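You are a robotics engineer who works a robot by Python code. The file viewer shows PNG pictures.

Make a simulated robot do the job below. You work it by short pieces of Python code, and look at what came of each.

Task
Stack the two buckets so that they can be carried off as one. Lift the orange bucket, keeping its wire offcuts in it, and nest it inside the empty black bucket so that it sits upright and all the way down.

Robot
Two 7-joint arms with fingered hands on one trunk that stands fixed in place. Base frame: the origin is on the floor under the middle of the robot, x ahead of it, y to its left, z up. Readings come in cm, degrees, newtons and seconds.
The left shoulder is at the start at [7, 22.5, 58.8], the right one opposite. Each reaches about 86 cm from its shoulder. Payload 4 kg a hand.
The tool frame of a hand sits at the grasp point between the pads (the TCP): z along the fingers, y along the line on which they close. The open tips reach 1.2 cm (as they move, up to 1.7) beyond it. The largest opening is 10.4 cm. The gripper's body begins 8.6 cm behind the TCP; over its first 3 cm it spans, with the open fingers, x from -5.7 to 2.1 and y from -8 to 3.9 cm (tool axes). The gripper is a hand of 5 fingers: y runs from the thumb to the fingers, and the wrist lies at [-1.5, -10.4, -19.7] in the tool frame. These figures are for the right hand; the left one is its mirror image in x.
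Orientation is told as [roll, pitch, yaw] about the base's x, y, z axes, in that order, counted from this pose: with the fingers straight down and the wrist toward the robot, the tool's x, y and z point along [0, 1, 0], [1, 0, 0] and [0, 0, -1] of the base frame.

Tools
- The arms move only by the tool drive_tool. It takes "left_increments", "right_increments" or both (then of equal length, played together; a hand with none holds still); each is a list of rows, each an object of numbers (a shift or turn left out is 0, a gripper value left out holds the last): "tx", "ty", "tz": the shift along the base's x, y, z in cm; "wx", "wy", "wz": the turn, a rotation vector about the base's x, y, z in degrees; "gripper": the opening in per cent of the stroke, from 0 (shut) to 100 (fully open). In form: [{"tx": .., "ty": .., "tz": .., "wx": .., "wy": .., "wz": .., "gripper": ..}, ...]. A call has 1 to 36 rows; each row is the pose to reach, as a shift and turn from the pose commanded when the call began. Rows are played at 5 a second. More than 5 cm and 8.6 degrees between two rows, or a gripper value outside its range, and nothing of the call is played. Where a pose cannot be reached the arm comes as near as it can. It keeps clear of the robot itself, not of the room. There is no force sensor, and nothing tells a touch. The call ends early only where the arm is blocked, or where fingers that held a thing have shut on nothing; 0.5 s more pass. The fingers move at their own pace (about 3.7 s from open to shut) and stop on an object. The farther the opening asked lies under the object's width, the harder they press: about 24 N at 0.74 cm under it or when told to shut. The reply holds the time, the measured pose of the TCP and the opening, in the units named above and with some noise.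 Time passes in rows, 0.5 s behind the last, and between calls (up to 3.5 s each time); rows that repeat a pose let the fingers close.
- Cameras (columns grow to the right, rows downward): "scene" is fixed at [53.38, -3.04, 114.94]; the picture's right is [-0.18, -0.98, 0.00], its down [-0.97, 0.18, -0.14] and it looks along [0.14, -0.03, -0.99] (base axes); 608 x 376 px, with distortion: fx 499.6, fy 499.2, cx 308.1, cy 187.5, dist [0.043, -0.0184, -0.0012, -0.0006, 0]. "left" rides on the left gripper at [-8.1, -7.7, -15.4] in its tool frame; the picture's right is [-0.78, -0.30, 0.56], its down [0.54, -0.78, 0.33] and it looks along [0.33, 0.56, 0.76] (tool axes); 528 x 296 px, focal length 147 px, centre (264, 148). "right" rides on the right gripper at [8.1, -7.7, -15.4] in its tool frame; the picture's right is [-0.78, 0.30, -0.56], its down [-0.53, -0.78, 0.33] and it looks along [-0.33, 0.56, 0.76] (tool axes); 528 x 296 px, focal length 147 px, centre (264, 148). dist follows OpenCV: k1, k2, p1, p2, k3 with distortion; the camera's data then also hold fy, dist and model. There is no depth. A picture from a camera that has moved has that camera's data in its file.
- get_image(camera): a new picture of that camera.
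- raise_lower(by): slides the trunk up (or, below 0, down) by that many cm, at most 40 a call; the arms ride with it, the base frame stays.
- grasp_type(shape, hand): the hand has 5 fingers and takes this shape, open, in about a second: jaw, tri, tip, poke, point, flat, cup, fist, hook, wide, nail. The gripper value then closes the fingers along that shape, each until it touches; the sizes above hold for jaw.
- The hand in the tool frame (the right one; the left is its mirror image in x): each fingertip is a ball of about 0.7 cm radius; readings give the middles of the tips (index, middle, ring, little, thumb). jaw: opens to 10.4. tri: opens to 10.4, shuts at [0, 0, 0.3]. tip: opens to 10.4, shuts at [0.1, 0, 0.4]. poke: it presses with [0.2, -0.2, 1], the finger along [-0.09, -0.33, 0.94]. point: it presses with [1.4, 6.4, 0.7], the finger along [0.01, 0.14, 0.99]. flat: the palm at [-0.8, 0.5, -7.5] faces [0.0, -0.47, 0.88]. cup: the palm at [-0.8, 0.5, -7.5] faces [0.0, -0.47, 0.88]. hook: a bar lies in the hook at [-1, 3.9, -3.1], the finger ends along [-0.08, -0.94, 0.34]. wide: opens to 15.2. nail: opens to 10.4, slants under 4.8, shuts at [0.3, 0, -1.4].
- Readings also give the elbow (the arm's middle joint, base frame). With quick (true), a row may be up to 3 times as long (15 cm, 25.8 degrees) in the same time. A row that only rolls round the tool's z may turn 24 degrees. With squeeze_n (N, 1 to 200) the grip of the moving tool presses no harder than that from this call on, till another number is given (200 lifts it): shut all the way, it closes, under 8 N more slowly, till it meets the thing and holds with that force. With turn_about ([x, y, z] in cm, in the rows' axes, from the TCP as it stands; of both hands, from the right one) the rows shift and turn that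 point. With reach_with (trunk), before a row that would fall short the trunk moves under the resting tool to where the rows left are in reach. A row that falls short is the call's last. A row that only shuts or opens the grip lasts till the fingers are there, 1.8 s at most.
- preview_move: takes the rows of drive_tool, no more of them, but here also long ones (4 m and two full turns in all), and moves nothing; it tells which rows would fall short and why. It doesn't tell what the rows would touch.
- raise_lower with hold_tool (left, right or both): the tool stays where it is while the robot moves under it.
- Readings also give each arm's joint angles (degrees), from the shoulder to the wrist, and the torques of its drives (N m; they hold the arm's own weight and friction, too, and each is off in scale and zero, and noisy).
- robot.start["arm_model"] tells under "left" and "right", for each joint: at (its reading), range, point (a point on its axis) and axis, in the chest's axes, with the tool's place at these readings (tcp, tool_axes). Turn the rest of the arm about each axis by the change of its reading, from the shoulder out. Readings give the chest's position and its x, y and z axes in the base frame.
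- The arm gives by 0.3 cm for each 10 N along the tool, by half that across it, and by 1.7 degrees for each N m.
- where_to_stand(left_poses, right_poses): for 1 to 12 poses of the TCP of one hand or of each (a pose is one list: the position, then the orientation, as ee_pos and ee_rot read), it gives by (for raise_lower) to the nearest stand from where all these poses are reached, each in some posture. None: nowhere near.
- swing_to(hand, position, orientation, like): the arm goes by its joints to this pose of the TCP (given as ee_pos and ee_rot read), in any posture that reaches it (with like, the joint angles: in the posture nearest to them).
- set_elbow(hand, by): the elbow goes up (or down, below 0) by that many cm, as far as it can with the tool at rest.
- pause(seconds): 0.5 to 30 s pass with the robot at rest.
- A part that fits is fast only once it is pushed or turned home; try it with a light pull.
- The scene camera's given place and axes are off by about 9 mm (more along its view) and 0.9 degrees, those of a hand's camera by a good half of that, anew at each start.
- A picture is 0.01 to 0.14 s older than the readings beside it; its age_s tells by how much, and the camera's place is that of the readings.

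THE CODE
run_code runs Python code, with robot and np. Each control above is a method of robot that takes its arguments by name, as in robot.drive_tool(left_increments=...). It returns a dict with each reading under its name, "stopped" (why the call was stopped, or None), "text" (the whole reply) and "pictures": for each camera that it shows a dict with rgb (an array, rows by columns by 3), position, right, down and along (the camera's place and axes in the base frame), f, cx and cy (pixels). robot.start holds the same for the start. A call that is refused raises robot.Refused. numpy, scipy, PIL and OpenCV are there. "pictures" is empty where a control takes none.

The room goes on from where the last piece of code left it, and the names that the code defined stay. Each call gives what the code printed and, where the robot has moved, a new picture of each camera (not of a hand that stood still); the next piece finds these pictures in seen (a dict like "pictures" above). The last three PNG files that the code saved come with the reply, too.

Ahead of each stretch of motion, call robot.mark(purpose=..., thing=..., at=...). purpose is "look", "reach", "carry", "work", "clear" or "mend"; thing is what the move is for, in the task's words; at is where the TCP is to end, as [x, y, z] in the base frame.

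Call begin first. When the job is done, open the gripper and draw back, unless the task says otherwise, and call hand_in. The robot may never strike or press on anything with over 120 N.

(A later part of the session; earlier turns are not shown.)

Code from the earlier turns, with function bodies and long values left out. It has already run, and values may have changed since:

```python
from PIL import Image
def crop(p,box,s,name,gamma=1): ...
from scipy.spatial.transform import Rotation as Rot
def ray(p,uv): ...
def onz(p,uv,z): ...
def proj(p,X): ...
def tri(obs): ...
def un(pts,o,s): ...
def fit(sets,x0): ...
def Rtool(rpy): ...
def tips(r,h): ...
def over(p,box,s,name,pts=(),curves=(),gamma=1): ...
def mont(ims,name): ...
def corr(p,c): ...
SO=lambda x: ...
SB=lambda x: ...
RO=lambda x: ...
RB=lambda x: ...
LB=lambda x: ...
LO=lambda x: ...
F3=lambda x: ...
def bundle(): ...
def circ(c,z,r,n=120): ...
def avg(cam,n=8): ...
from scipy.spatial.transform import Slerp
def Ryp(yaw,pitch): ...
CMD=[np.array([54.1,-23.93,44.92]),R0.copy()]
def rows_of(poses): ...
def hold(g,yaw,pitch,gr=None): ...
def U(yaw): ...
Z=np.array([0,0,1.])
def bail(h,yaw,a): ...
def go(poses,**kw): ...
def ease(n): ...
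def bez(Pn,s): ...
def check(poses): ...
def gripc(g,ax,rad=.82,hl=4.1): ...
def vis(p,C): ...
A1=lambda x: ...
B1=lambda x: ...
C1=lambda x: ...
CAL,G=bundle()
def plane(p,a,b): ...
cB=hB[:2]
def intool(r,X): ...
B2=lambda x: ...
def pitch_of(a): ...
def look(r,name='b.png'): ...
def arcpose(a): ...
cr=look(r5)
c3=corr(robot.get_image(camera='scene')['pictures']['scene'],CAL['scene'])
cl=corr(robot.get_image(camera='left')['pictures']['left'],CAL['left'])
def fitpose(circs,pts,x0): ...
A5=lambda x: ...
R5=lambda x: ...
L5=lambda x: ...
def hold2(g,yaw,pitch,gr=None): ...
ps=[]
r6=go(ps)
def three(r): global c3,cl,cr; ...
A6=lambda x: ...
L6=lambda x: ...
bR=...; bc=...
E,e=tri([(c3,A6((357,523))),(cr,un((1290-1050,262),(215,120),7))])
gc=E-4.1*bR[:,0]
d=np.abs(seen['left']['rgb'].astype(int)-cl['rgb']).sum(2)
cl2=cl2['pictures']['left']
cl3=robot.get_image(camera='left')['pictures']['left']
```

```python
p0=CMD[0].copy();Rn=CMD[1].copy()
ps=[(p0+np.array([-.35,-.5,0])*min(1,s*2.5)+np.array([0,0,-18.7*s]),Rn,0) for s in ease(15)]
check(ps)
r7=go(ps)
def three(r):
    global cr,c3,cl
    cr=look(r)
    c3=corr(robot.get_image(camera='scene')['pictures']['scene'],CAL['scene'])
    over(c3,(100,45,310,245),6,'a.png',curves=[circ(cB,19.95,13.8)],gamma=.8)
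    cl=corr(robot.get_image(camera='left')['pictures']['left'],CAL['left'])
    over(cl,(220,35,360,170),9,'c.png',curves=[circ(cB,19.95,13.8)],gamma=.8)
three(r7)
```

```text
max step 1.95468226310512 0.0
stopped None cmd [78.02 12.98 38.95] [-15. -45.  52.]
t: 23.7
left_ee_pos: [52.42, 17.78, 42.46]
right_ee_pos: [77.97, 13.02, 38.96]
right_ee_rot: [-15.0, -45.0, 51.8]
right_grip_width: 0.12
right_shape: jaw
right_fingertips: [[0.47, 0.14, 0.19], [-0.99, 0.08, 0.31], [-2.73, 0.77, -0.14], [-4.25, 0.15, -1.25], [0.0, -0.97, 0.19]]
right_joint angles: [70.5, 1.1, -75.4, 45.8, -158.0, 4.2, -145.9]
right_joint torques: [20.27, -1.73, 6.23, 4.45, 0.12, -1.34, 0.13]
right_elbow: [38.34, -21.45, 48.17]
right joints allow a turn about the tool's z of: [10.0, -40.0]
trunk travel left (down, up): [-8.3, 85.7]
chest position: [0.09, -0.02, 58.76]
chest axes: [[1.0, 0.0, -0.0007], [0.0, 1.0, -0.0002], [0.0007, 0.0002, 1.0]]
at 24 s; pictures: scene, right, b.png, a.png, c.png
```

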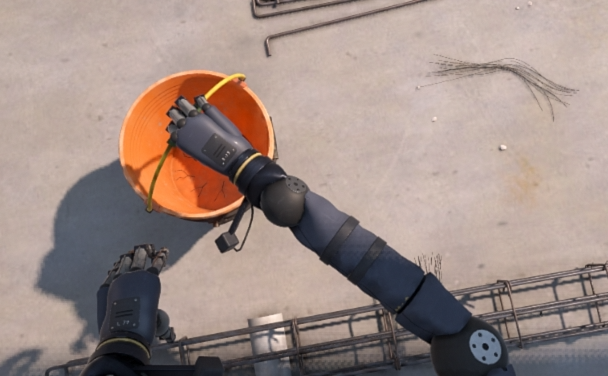

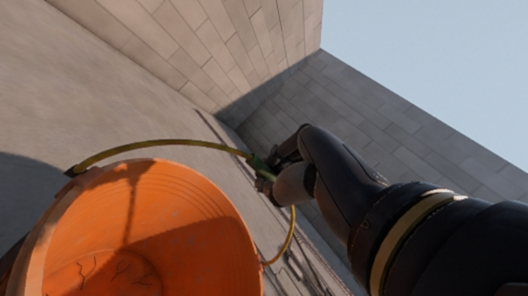

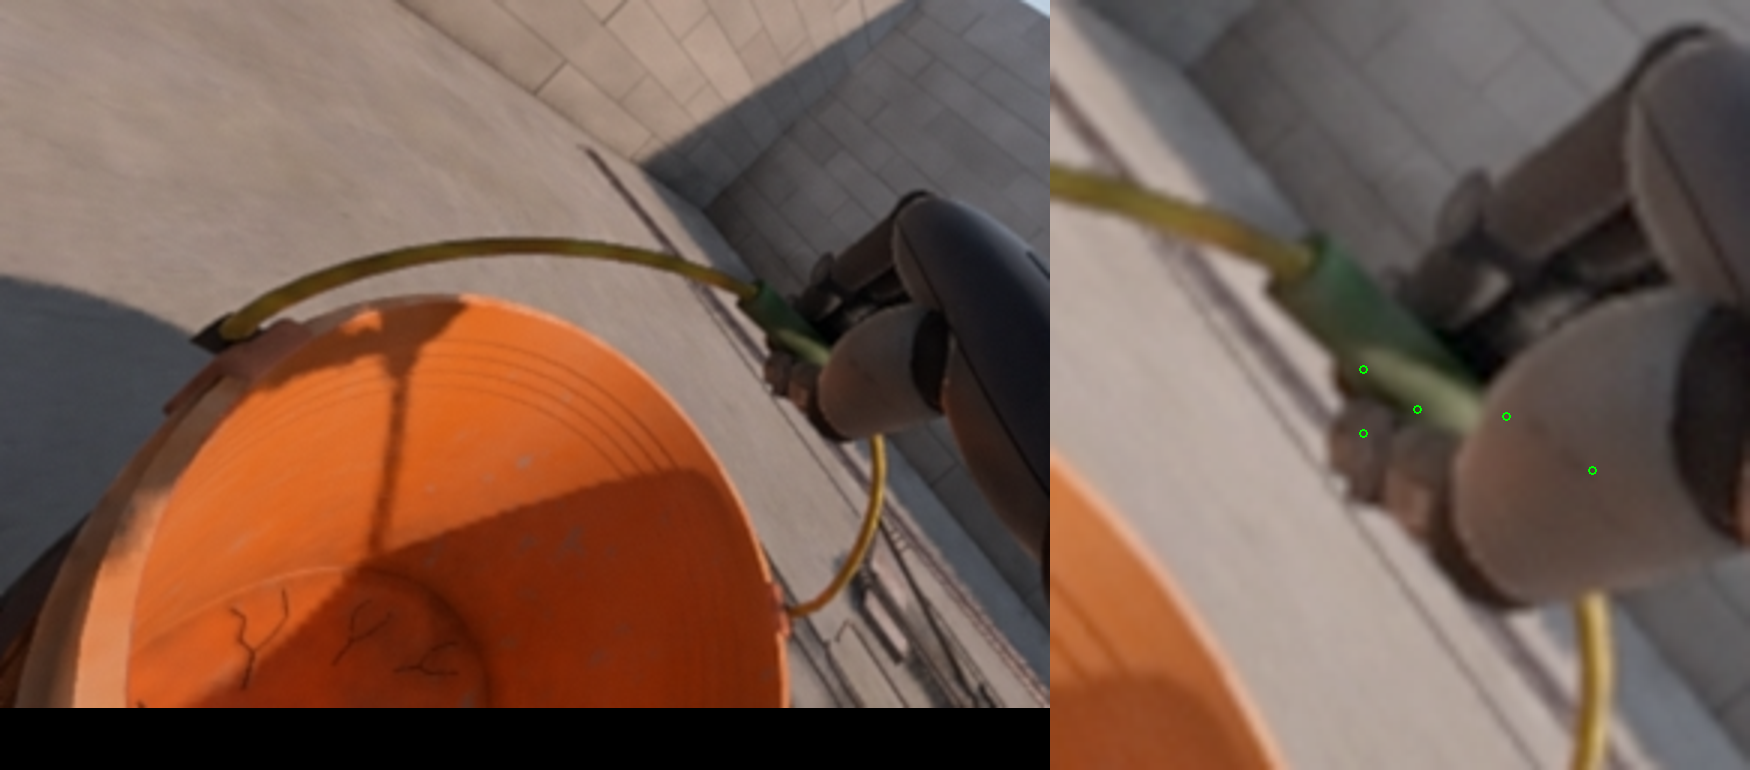

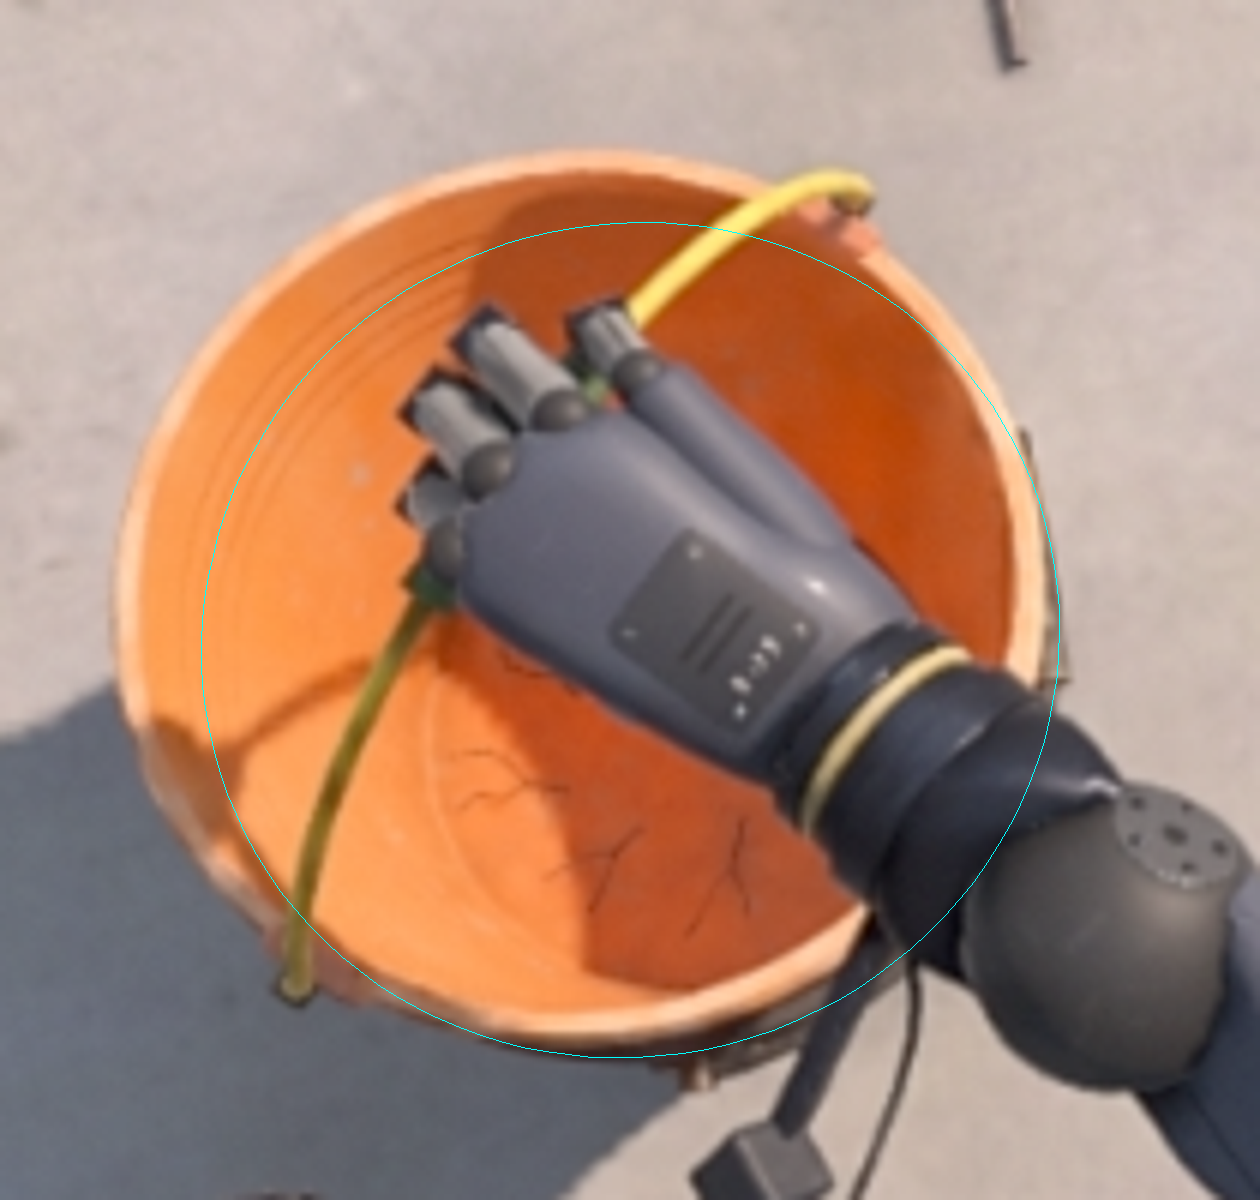

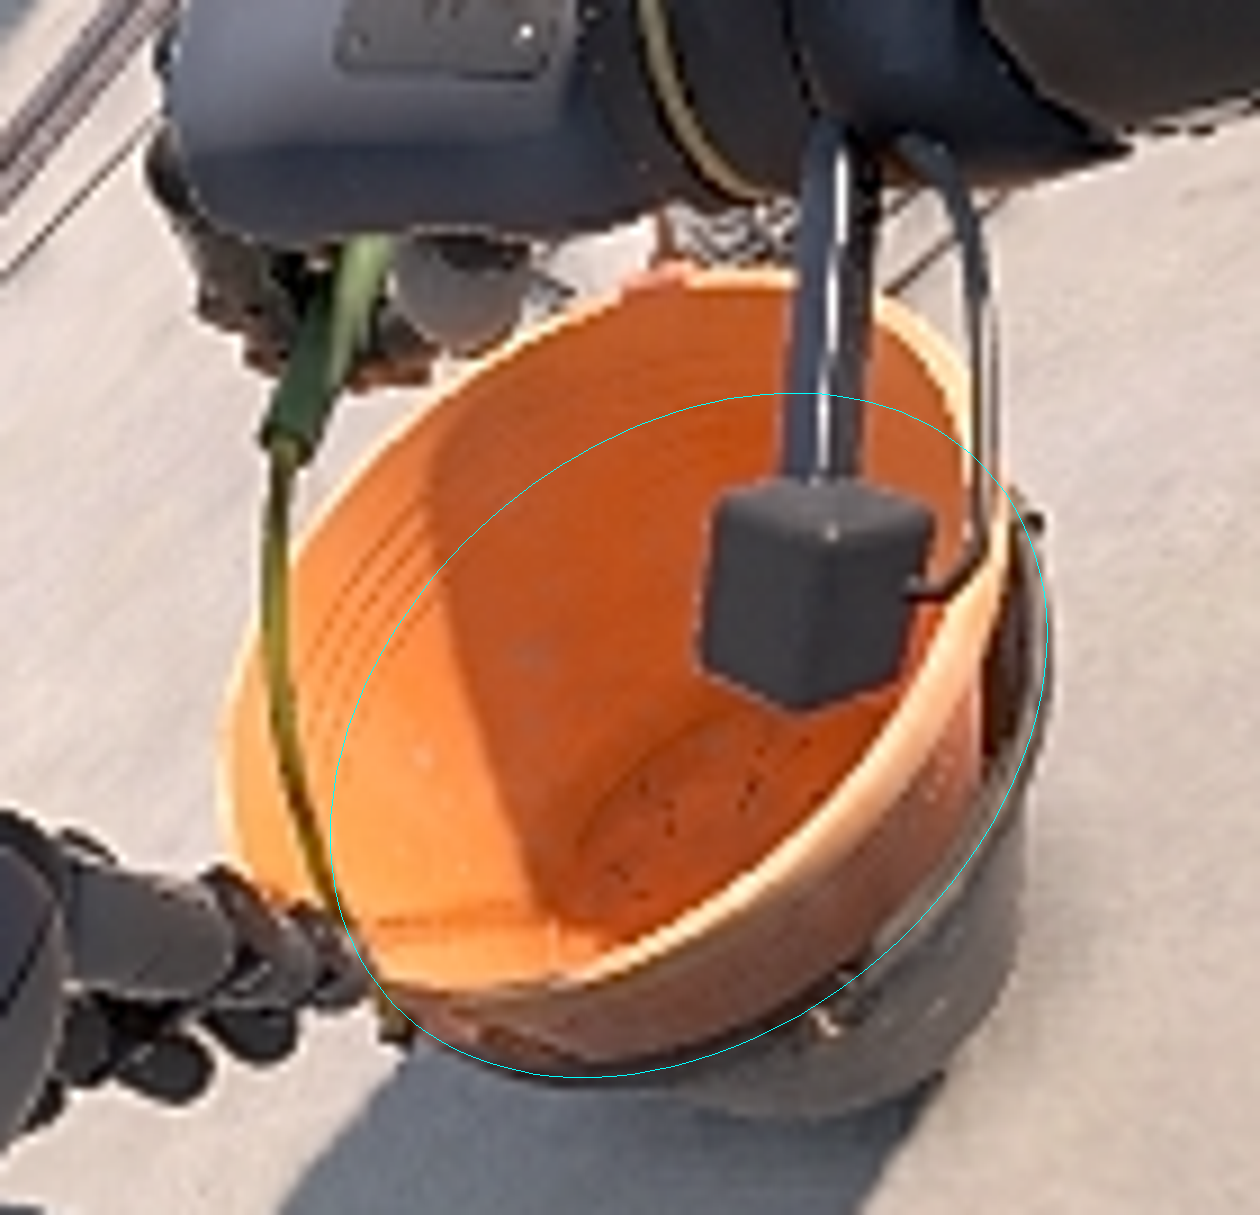

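```python
A7=lambda x:un(x,(100,45),6);L7=lambda x:un(x,(220,35),9)
bc,bR=fitpose([(c3,A7([(138,600),(165,450),(255,310),(400,208),(590,170),(720,190),(900,300),(980,420),(1015,570),(500,1006),(600,1012),(720,994),(830,935)]),13.05,0),
 (c3,A7([(428,740),(450,850),(510,935),(570,975)]),9.46,-19.7),
 (cr,R5([(128,680),(143,570),(195,440),(325,335),(460,302),(580,333),(690,428),(750,540)]),13.05,0),
 (cr,R5([(160,632),(250,588),(340,567),(440,598),(492,680)]),9.46,-19.7),
 (cl,L7([(240,720),(330,535),(450,400),(580,315),(760,288),(930,375),(890,700),(780,840),(620,950)]),13.05,0)],
 [(c3,A7((295,992)),(14.55,0,-.1)),(c3,A7((853,200)),(-14.55,0,-.1)),(cr,R5((220,335)),(14.55,0,-.1)),(cl,L7((398,1030)),(14.55,0,-.1))],[78,13,27,0,0,140])
E,e=tri([(c3,A7((425,598))),(cr,un((1293-1050,262),(215,120),7)),(cl,L7((286,447)))]);print(E,e)
gc=E-4.1*bR[:,0];print('grip centre',gc,'tool',(gc-CMD[0])@CMD[1],'in bucket',(gc-bc)@bR)
print('black pin',tri([(c3,A7((700,1075))),(cl,L7((825,1020)))]),G['pinBn'])
```

```text
rim centre [78.03 13.17 26.79] tilt [1.4  1.89] pin yaw 137.8 bottom [77.36 13.66  6.61] rms 0.18 0.76
[74.66 14.8  39.69] [array([-0.4,  0.3]), array([-0.1,  0.4]), array([-0. , -0.3])]
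grip centre [77.69 12.05 39.52] tool [-0.58 -0.25 -0.95] in bucket [ 0.01  1.11 12.73]
black pin (array([63.43, 12.78, 20.48]), [array([0.2, 0. ]), array([-0.1,  0. ])]) [63.56 12.88 19.97]
at 24 s; pictures: none, as the robot has not moved
```

```python
p0=CMD[0].copy()
ps=[(p0+np.array([0.0,-0.1,-3.4])*s,Rn,0) for s in ease(7)]
r8=go(ps,squeeze_n=12)
three(r8)
```

```text
stopped None cmd [78.02 12.88 35.55] [-15. -45.  52.]
t: 25.2
left_ee_pos: [52.44, 17.79, 42.65]
right_ee_pos: [78.06, 12.95, 36.58]
right_ee_rot: [-15.6, -45.6, 52.6]
right_grip_width: 0.16
right_shape: jaw
right_fingertips: [[0.69, 0.13, 0.28], [-0.9, 0.19, 0.35], [-2.85, 0.8, 0.08], [-4.24, 0.17, -1.19], [0.11, -1.1, 0.21]]
right_joint angles: [67.3, -0.5, -72.7, 42.4, -160.7, 0.9, -147.9]
right_joint torques: [11.16, 0.27, 1.75, 1.05, 0.05, 0.49, 0.04]
right_elbow: [37.45, -20.58, 46.61]
right joints allow a turn about the tool's z of: [10.0, -30.0]
trunk travel left (down, up): [-8.3, 85.7]
chest position: [-0.02, 0.04, 58.76]
chest axes: [[1.0, 0.0, 0.0015], [0.0, 1.0, 0.0002], [-0.0015, -0.0002, 1.0]]
at 25 s; pictures: scene, right, b.png, a.png, c.png
```

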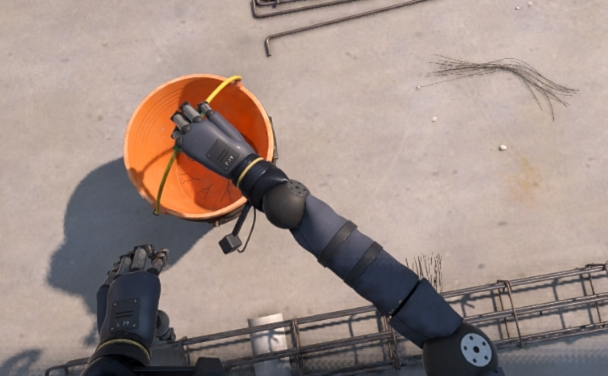

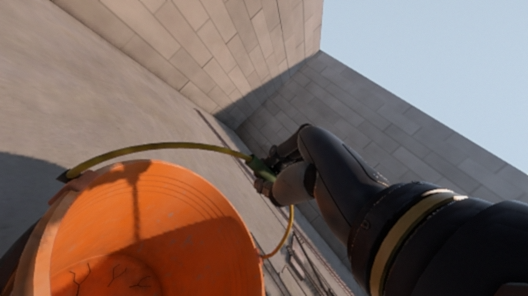

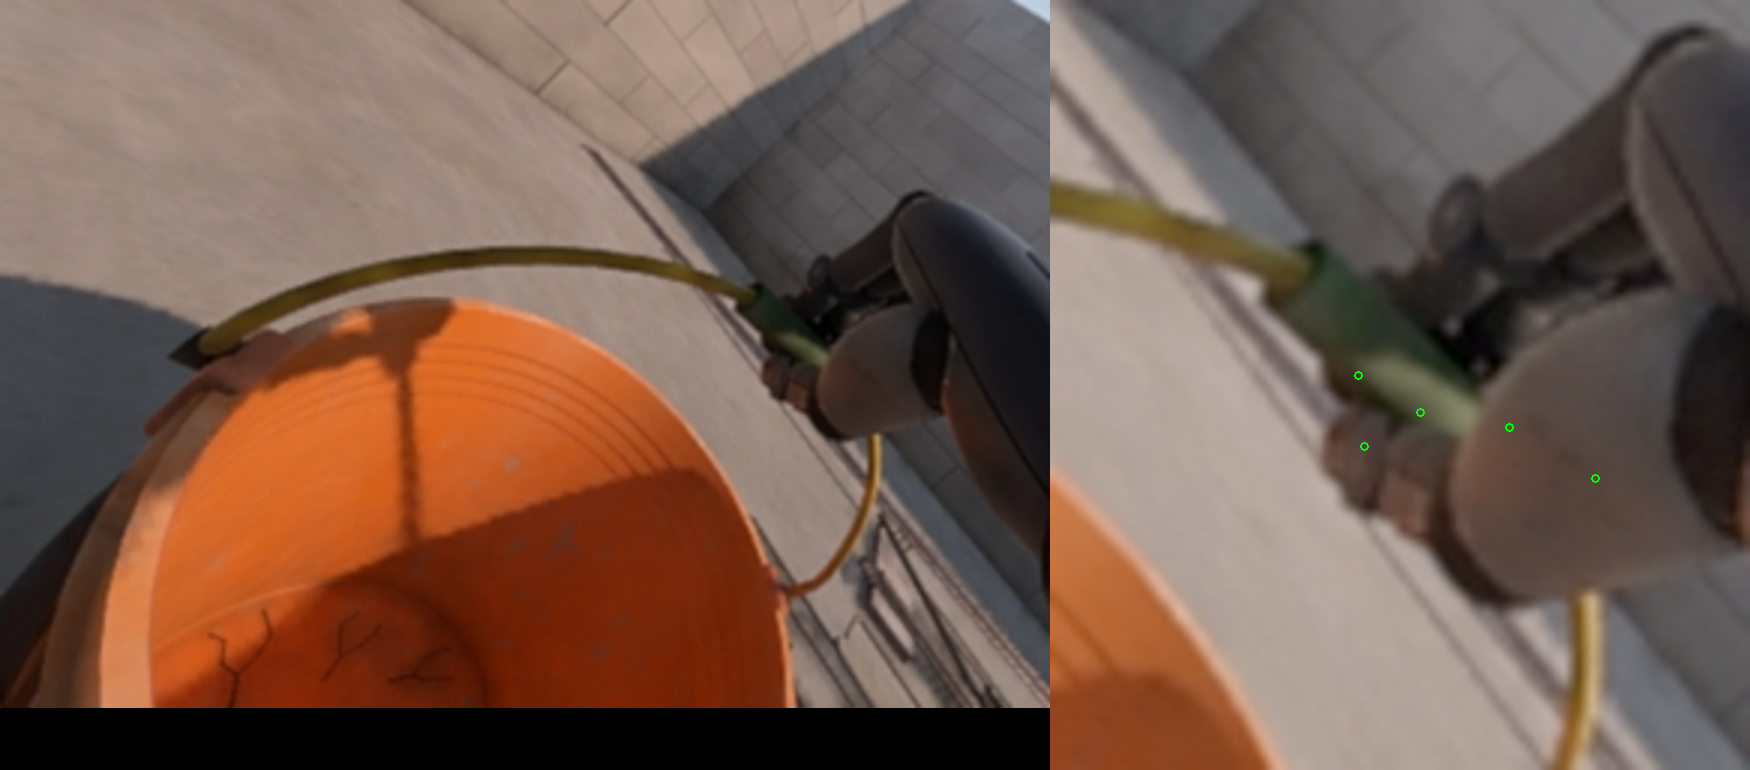

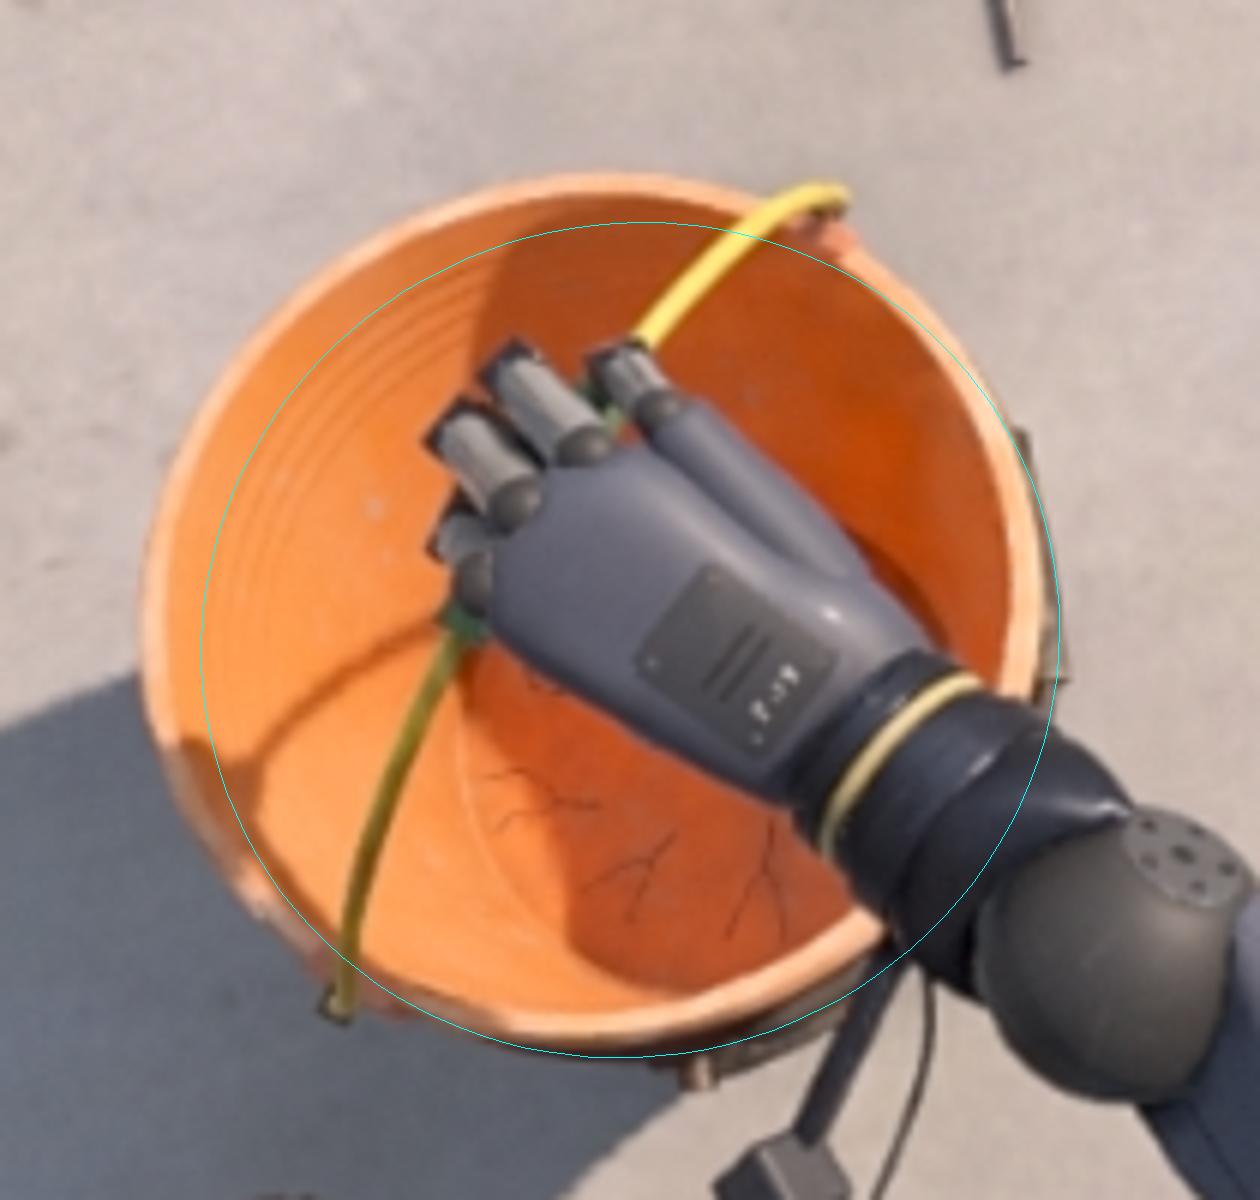

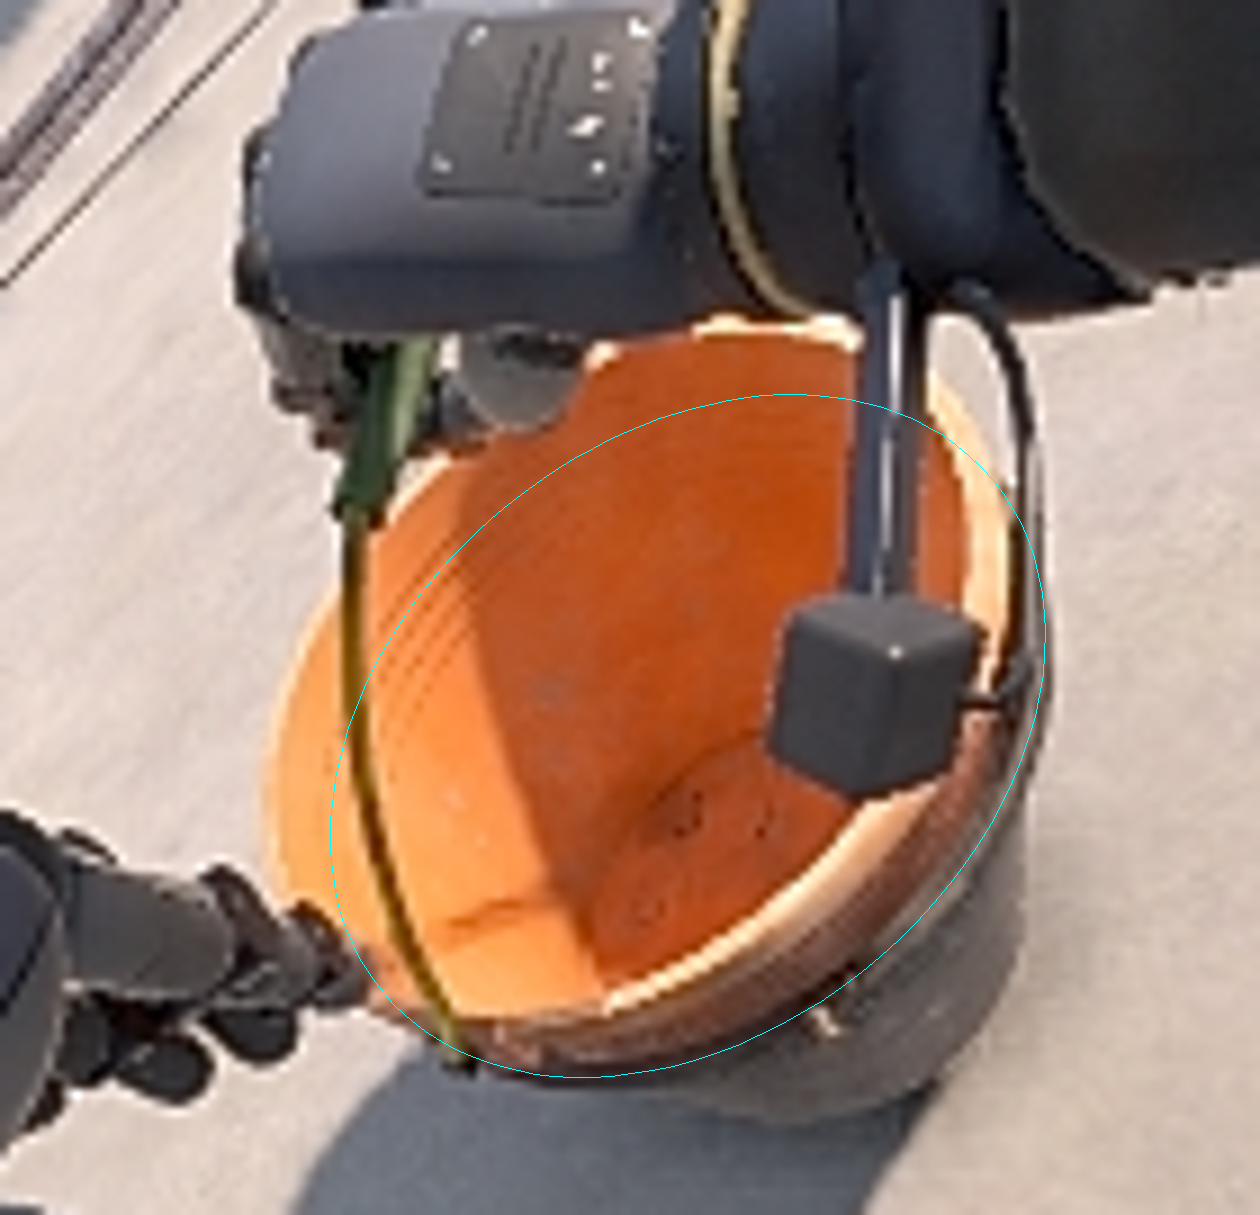

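```python
bc,bR=fitpose([(c3,A7([(165,620),(190,470),(275,335),(420,232),(600,192),(720,208),(890,305),(975,430),(1010,580),(520,1010),(610,1014),(730,990),(840,925)]),13.05,0),
 (c3,A7([(463,770),(490,860),(540,930)]),9.46,-19.7),
 (cr,R5([(150,680),(157,560),(200,440),(320,335),(455,306),(580,345),(685,440),(748,550)]),13.05,0),
 (cr,R5([(165,633),(240,598),(320,582),(430,608),(485,680)]),9.46,-19.7),
 (cl,L7([(280,750),(325,620),(420,490),(610,360),(760,333),(945,430),(968,560),(840,835),(730,935),(620,997)]),13.05,0)],
 [(c3,A7((337,1005)),(14.55,0,-.1)),(c3,A7((830,205)),(-14.55,0,-.1)),(cr,R5((198,347)),(14.55,0,-.1)),(cl,L7((460,1060)),(14.55,0,-.1))],[78,13,24,0,0,140])
E,e=tri([(c3,A7((460,632))),(cr,un((1290-1050,270),(215,120),7)),(cl,L7((356,515)))]);print(E,e)
gc=E-4.1*bR[:,0];print('grip centre',gc,'tool',intool(r8,gc),'in bucket',(gc-bc)@bR)
print('black pin',tri([(c3,A7((700,1075))),(cl,L7((825,1020)))]),G['pinBn'])
# lug depth from the earlier left picture
p6=corr(r6['pictures']['left'],CAL['left']) if 'left' in r6['pictures'] else corr(cl3,CAL['left'])
c6=np.array([78.49,13.61,45.45]);a6=U(136.3);t6=U(226.3)
over(p6,(185,85,245,135),18,'a.png',pts=[c6+13.85*a6+1.4*t6-d*Z for d in (0,1,2,3,4)],gamma=.7)
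over(cr,(0,140,130,296),7,'b.png',gamma=.5)
```

```text
rim centre [78.27 13.43 24.25] tilt [-0.48  1.92] pin yaw 140.9 bottom [77.6  13.26  4.06] rms 0.24 1.08
[74.25 14.63 37.24] [array([-0.6,  0.5]), array([0.3, 1.1]), array([-0.2, -0.2])]
grip centre [77.43 12.04 37.16] tool [-0.37 -0.36 -1.13] in bucket [ 0.05  1.96 12.85]
black pin (array([63.44, 12.78, 20.44]), [array([0.2, 0. ]), array([-0.1,  0. ])]) [63.56 12.88 19.97]
at 25 s; pictures: a.png, b.png
```

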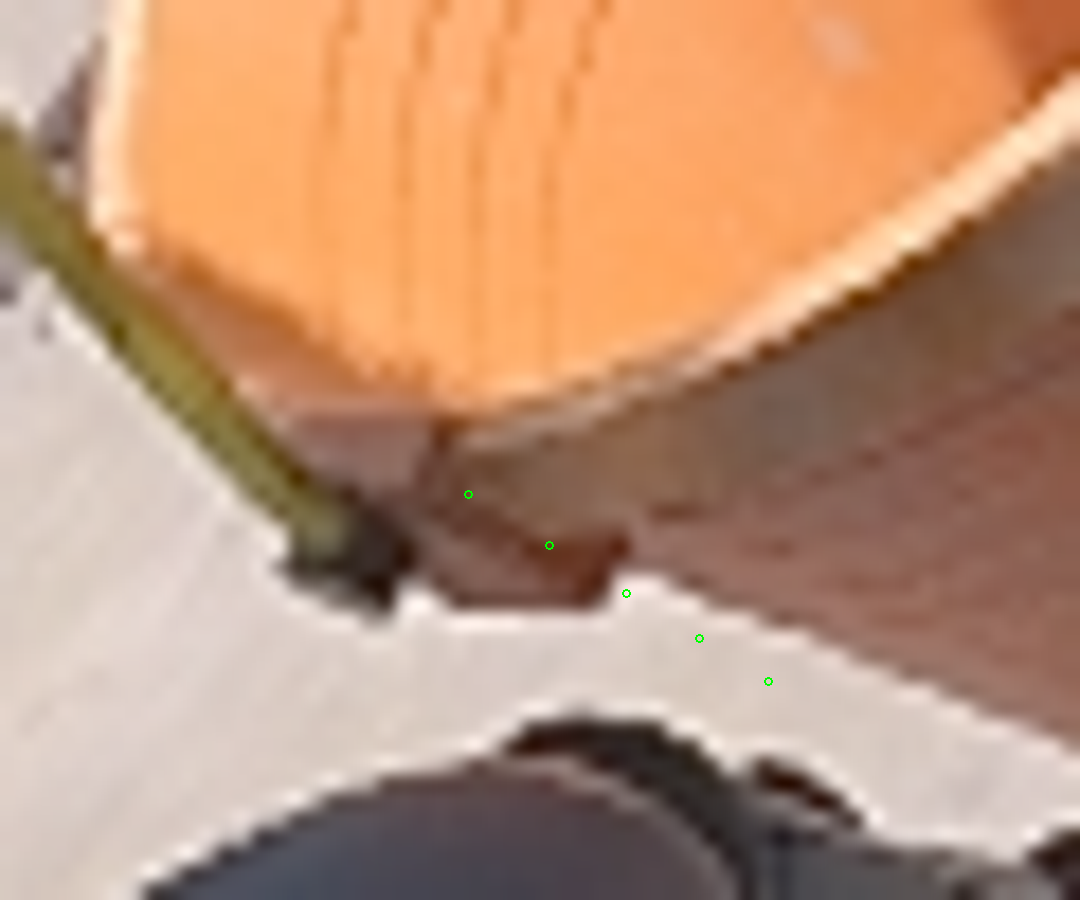

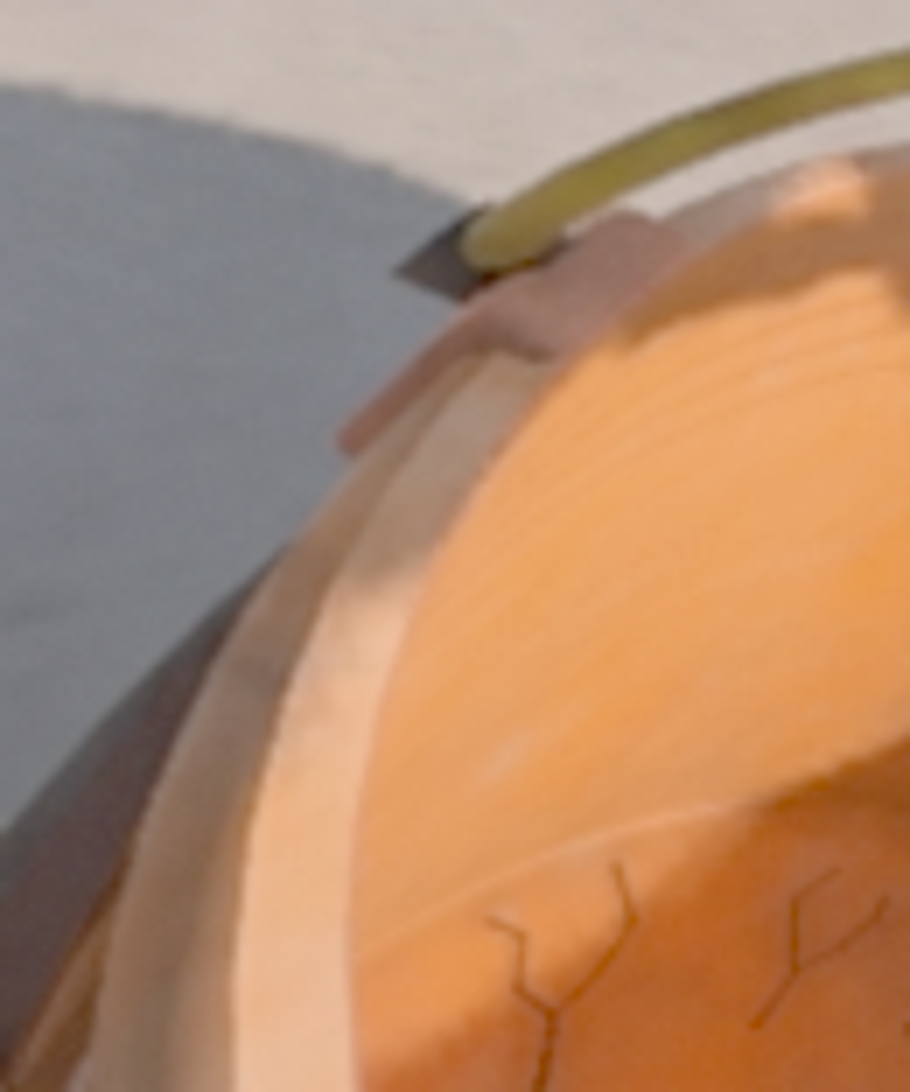

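```python
hN=np.array([78.27,13.43,24.15]);YN=51;L=13.05;GT=np.array([-0.4,-0.4,-1.05])
ps=[]
for i,s in enumerate(ease(15)):
    a=97+(165-97)*s
    ps.append(hold2(bail(hN,YN,a),52-2*s,45-20*s,12))
print(ps[0][0],ps[-1][0]);check(ps)
pe,Re,_=ps[-1]
fin=(np.array([56,-20,45.]),Ryp(5,5))
print(robot.preview_move(right_increments=rows_of(ps+[(pe-6*Re[:,2],Re),fin]))['text'])
```

```text
[77.73 12.98 36.57] [70.79  4.35 26.68]
max step 1.6597093221326997 2.10099495546537
every row is in reach
right fingertips at the last pose, as now bent (base frame): [[56.1, -19.4, 44.8], [56.3, -21.1, 44.8], [57.1, -22.8, 45.1], [56.5, -24.4, 46.3], [54.9, -20.1, 44.8]]
at 25 s; pictures: scene
```

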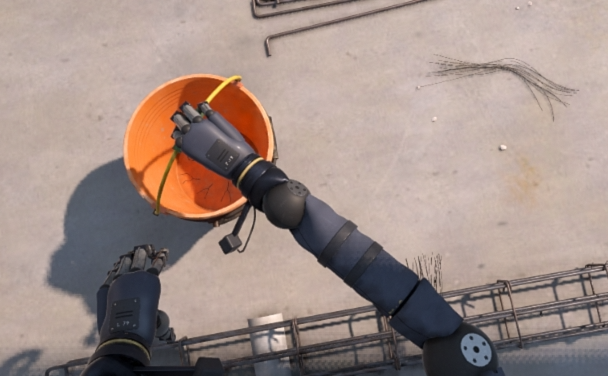

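```python
robot.mark(purpose='work',thing='orange bucket (lay its handle down)',at=[float(v) for v in ps[-1][0]])
r9=go(ps)
three(r9)
```

```text
stopped None cmd [70.79  4.35 26.68] [-15. -25.  50.]
t: 28.5
left_ee_pos: [52.49, 17.7, 42.45]
right_ee_pos: [70.78, 4.21, 26.7]
right_ee_rot: [-15.3, -25.1, 50.3]
right_grip_width: 1.38
right_shape: jaw
right_fingertips: [[0.77, 1.14, 0.28], [-1.17, 1.18, 0.34], [-2.83, 1.26, 0.09], [-4.27, 1.18, -1.22], [0.01, -1.67, 0.4]]
right_joint angles: [65.2, 16.3, -83.0, 67.9, -150.4, 22.5, -152.4]
right_joint torques: [16.31, -0.3, 7.15, 3.34, -0.44, -0.94, 0.04]
right_elbow: [36.24, -29.84, 45.66]
right joints allow a turn about the tool's z of: [10.0, -10.0]
trunk travel left (down, up): [-8.3, 85.7]
chest position: [0.06, -0.1, 58.79]
chest axes: [[1.0, 0.0, -0.0002], [0.0, 1.0, -0.0001], [0.0002, 0.0001, 1.0]]
at 29 s; pictures: scene, right, b.png, a.png, c.png
```

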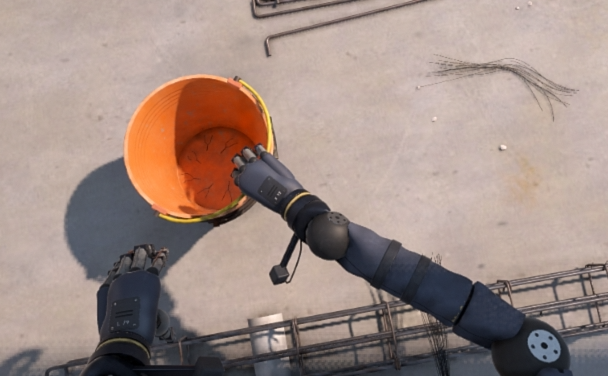

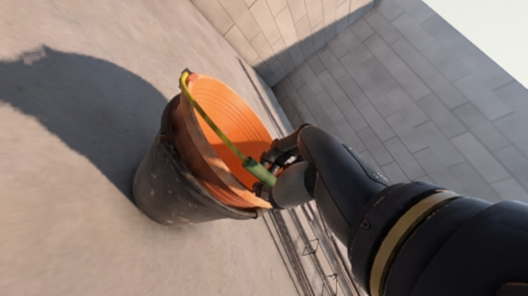

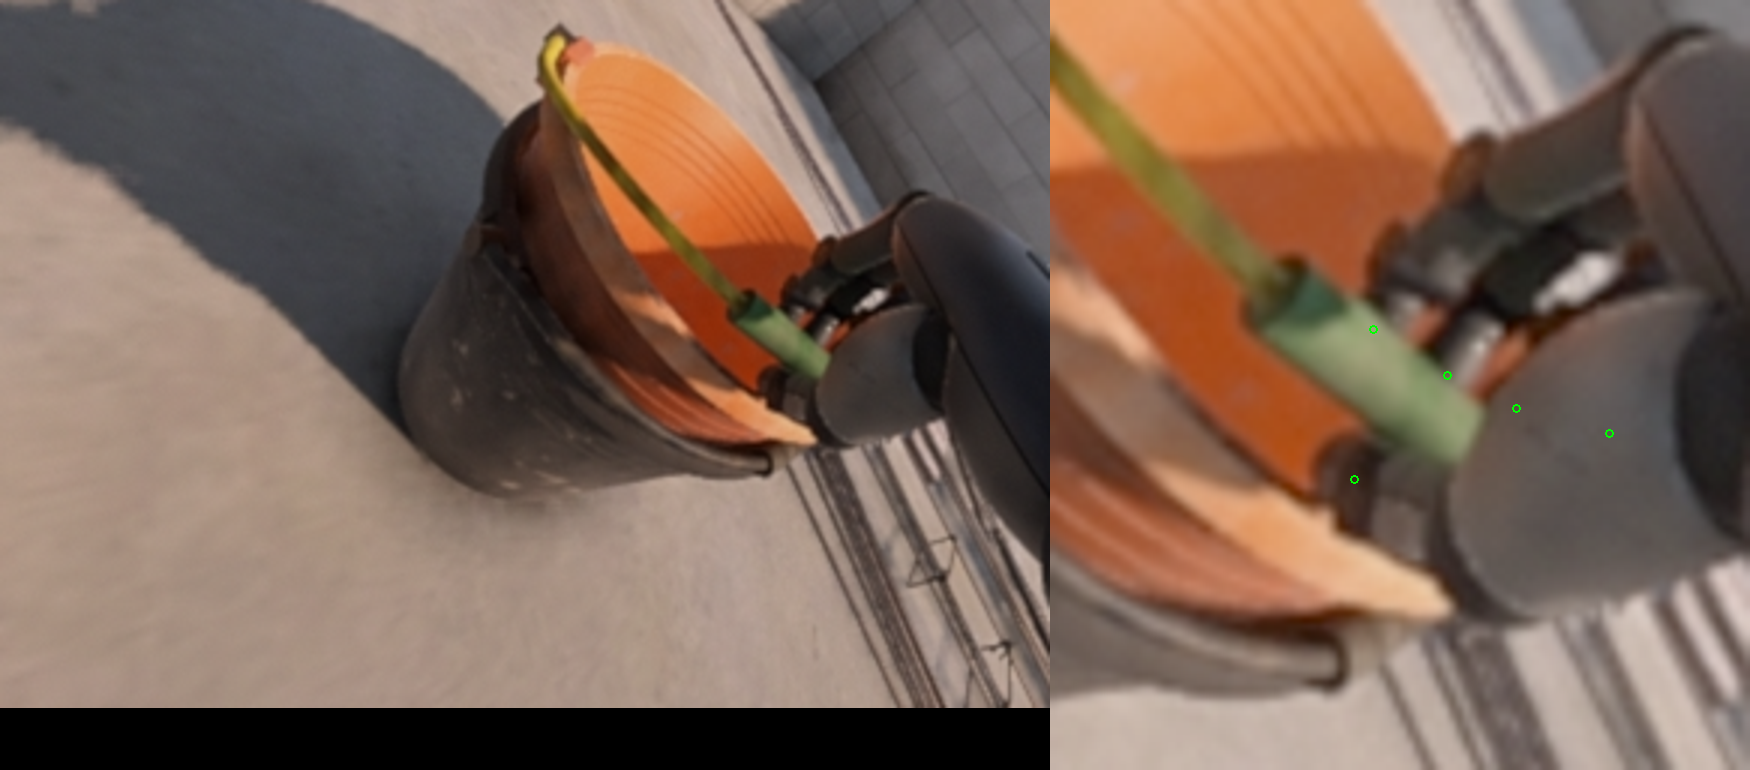

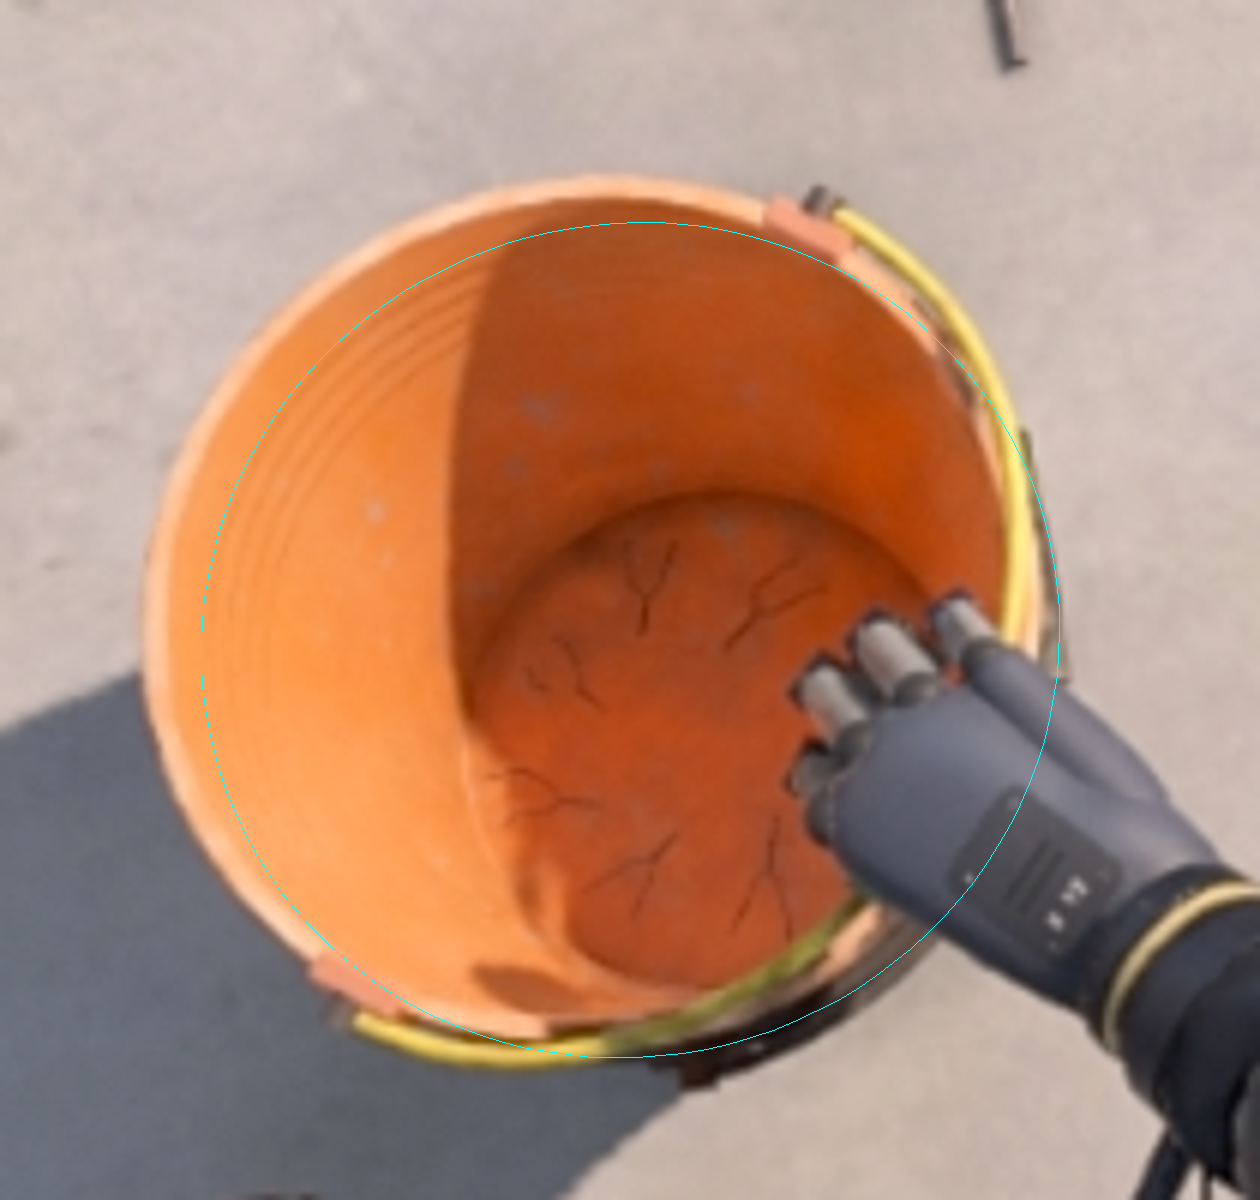

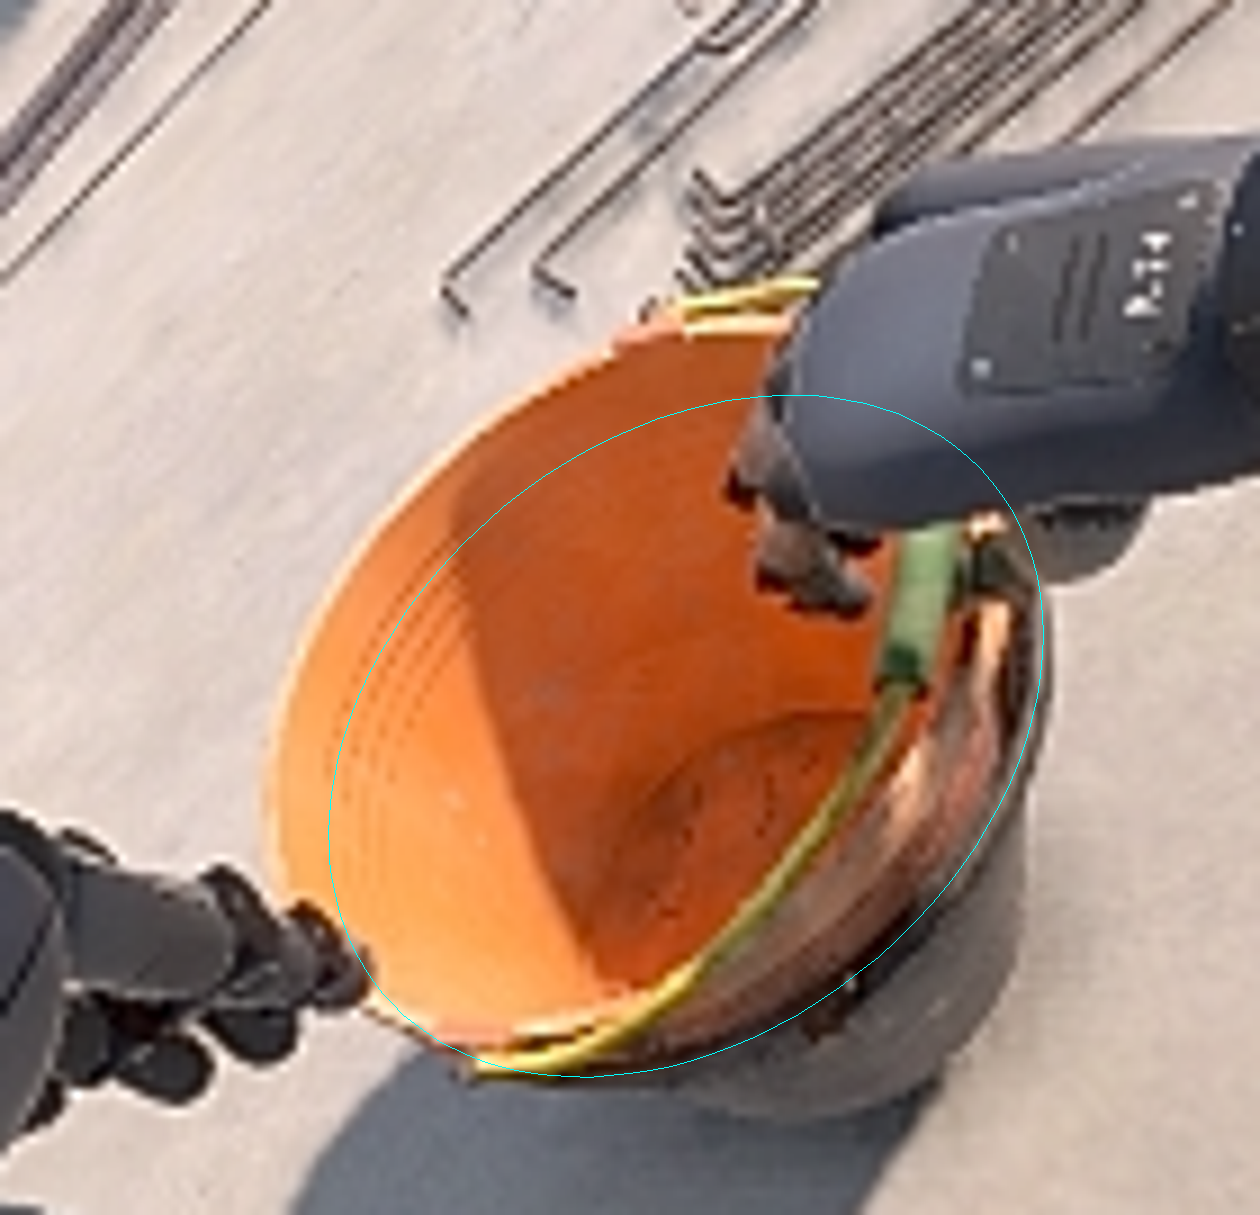

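```python
p0=CMD[0].copy();Ra=CMD[1].copy();u=U(YN)
p1=p0-1.4*u+0.6*Z
ps=[(p0+(p1-p0)*s,Ra,12+28*s) for s in (0.2,0.5,0.8,1.0)]
pF=np.array([57,-17,44.]);sl=Slerp([0,1],Rot.from_matrix([Ra,Ryp(15,10)]))
n=13
ps+=[(bez([p1,p1+[-1.5,-2,11],pF],s),sl(s).as_matrix(),40+60*(i+1)/n) for i,s in enumerate(ease(n+1)[1:])]
check(ps);print(robot.preview_move(right_increments=rows_of(ps))['text'][:200])
robot.mark(purpose='clear',thing='orange bucket',at=[float(v) for v in pF])
r10=go(ps)
c3=corr(robot.get_image(camera='scene')['pictures']['scene'],CAL['scene'])
cl=corr(robot.get_image(camera='left')['pictures']['left'],CAL['left'])
cr=corr(robot.get_image(camera='right')['pictures']['right'],CAL['right'])
over(c3,(100,45,310,245),6,'a.png',gamma=.8);over(cl,(220,35,360,170),9,'c.png',gamma=.8);over(cr,(40,0,280,180),6,'b.png',gamma=.7)
```

```text
max step 3.5691568368411812 4.07839728396083
every row is in reach
right fingertips at the last pose, as now bent (base frame): [[57.9, -16.1, 44.0], [58.5, -17.9, 44.0], [59.0, -19.5, 44.3], [59.1, -21.0, 45.5], [55.6, -17.5, 43.5]]
stopped None cmd [ 57. -17.  44.] [ -0. -10.  15.]
t: 32.2
left_ee_pos: [52.48, 17.71, 42.45]
right_ee_pos: [57.02, -17.03, 44.08]
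right_ee_rot: [0.0, -10.1, 15.2]
right_grip_width: 10.22
right_shape: jaw
right_fingertips: [[0.59, 5.89, 0.32], [-1.11, 5.93, 0.35], [-2.77, 5.89, 0.07], [-4.15, 5.42, -1.71], [0.04, -5.87, 0.16]]
right_joint angles: [76.7, 53.1, -68.3, 116.3, -126.6, 70.3, -131.6]
right_joint torques: [12.6, 1.66, 7.5, 0.92, -0.68, -0.78, -0.09]
right_elbow: [27.96, -47.91, 54.64]
right joints allow a turn about the tool's z of: [320.0, -30.0]
trunk travel left (down, up): [-8.3, 85.7]
chest position: [0.05, -0.12, 58.79]
chest axes: [[1.0, 0.0, -0.0001], [0.0, 1.0, 0.0001], [0.0001, -0.0001, 1.0]]
at 32 s; pictures: scene, right, a.png, c.png, b.png
```

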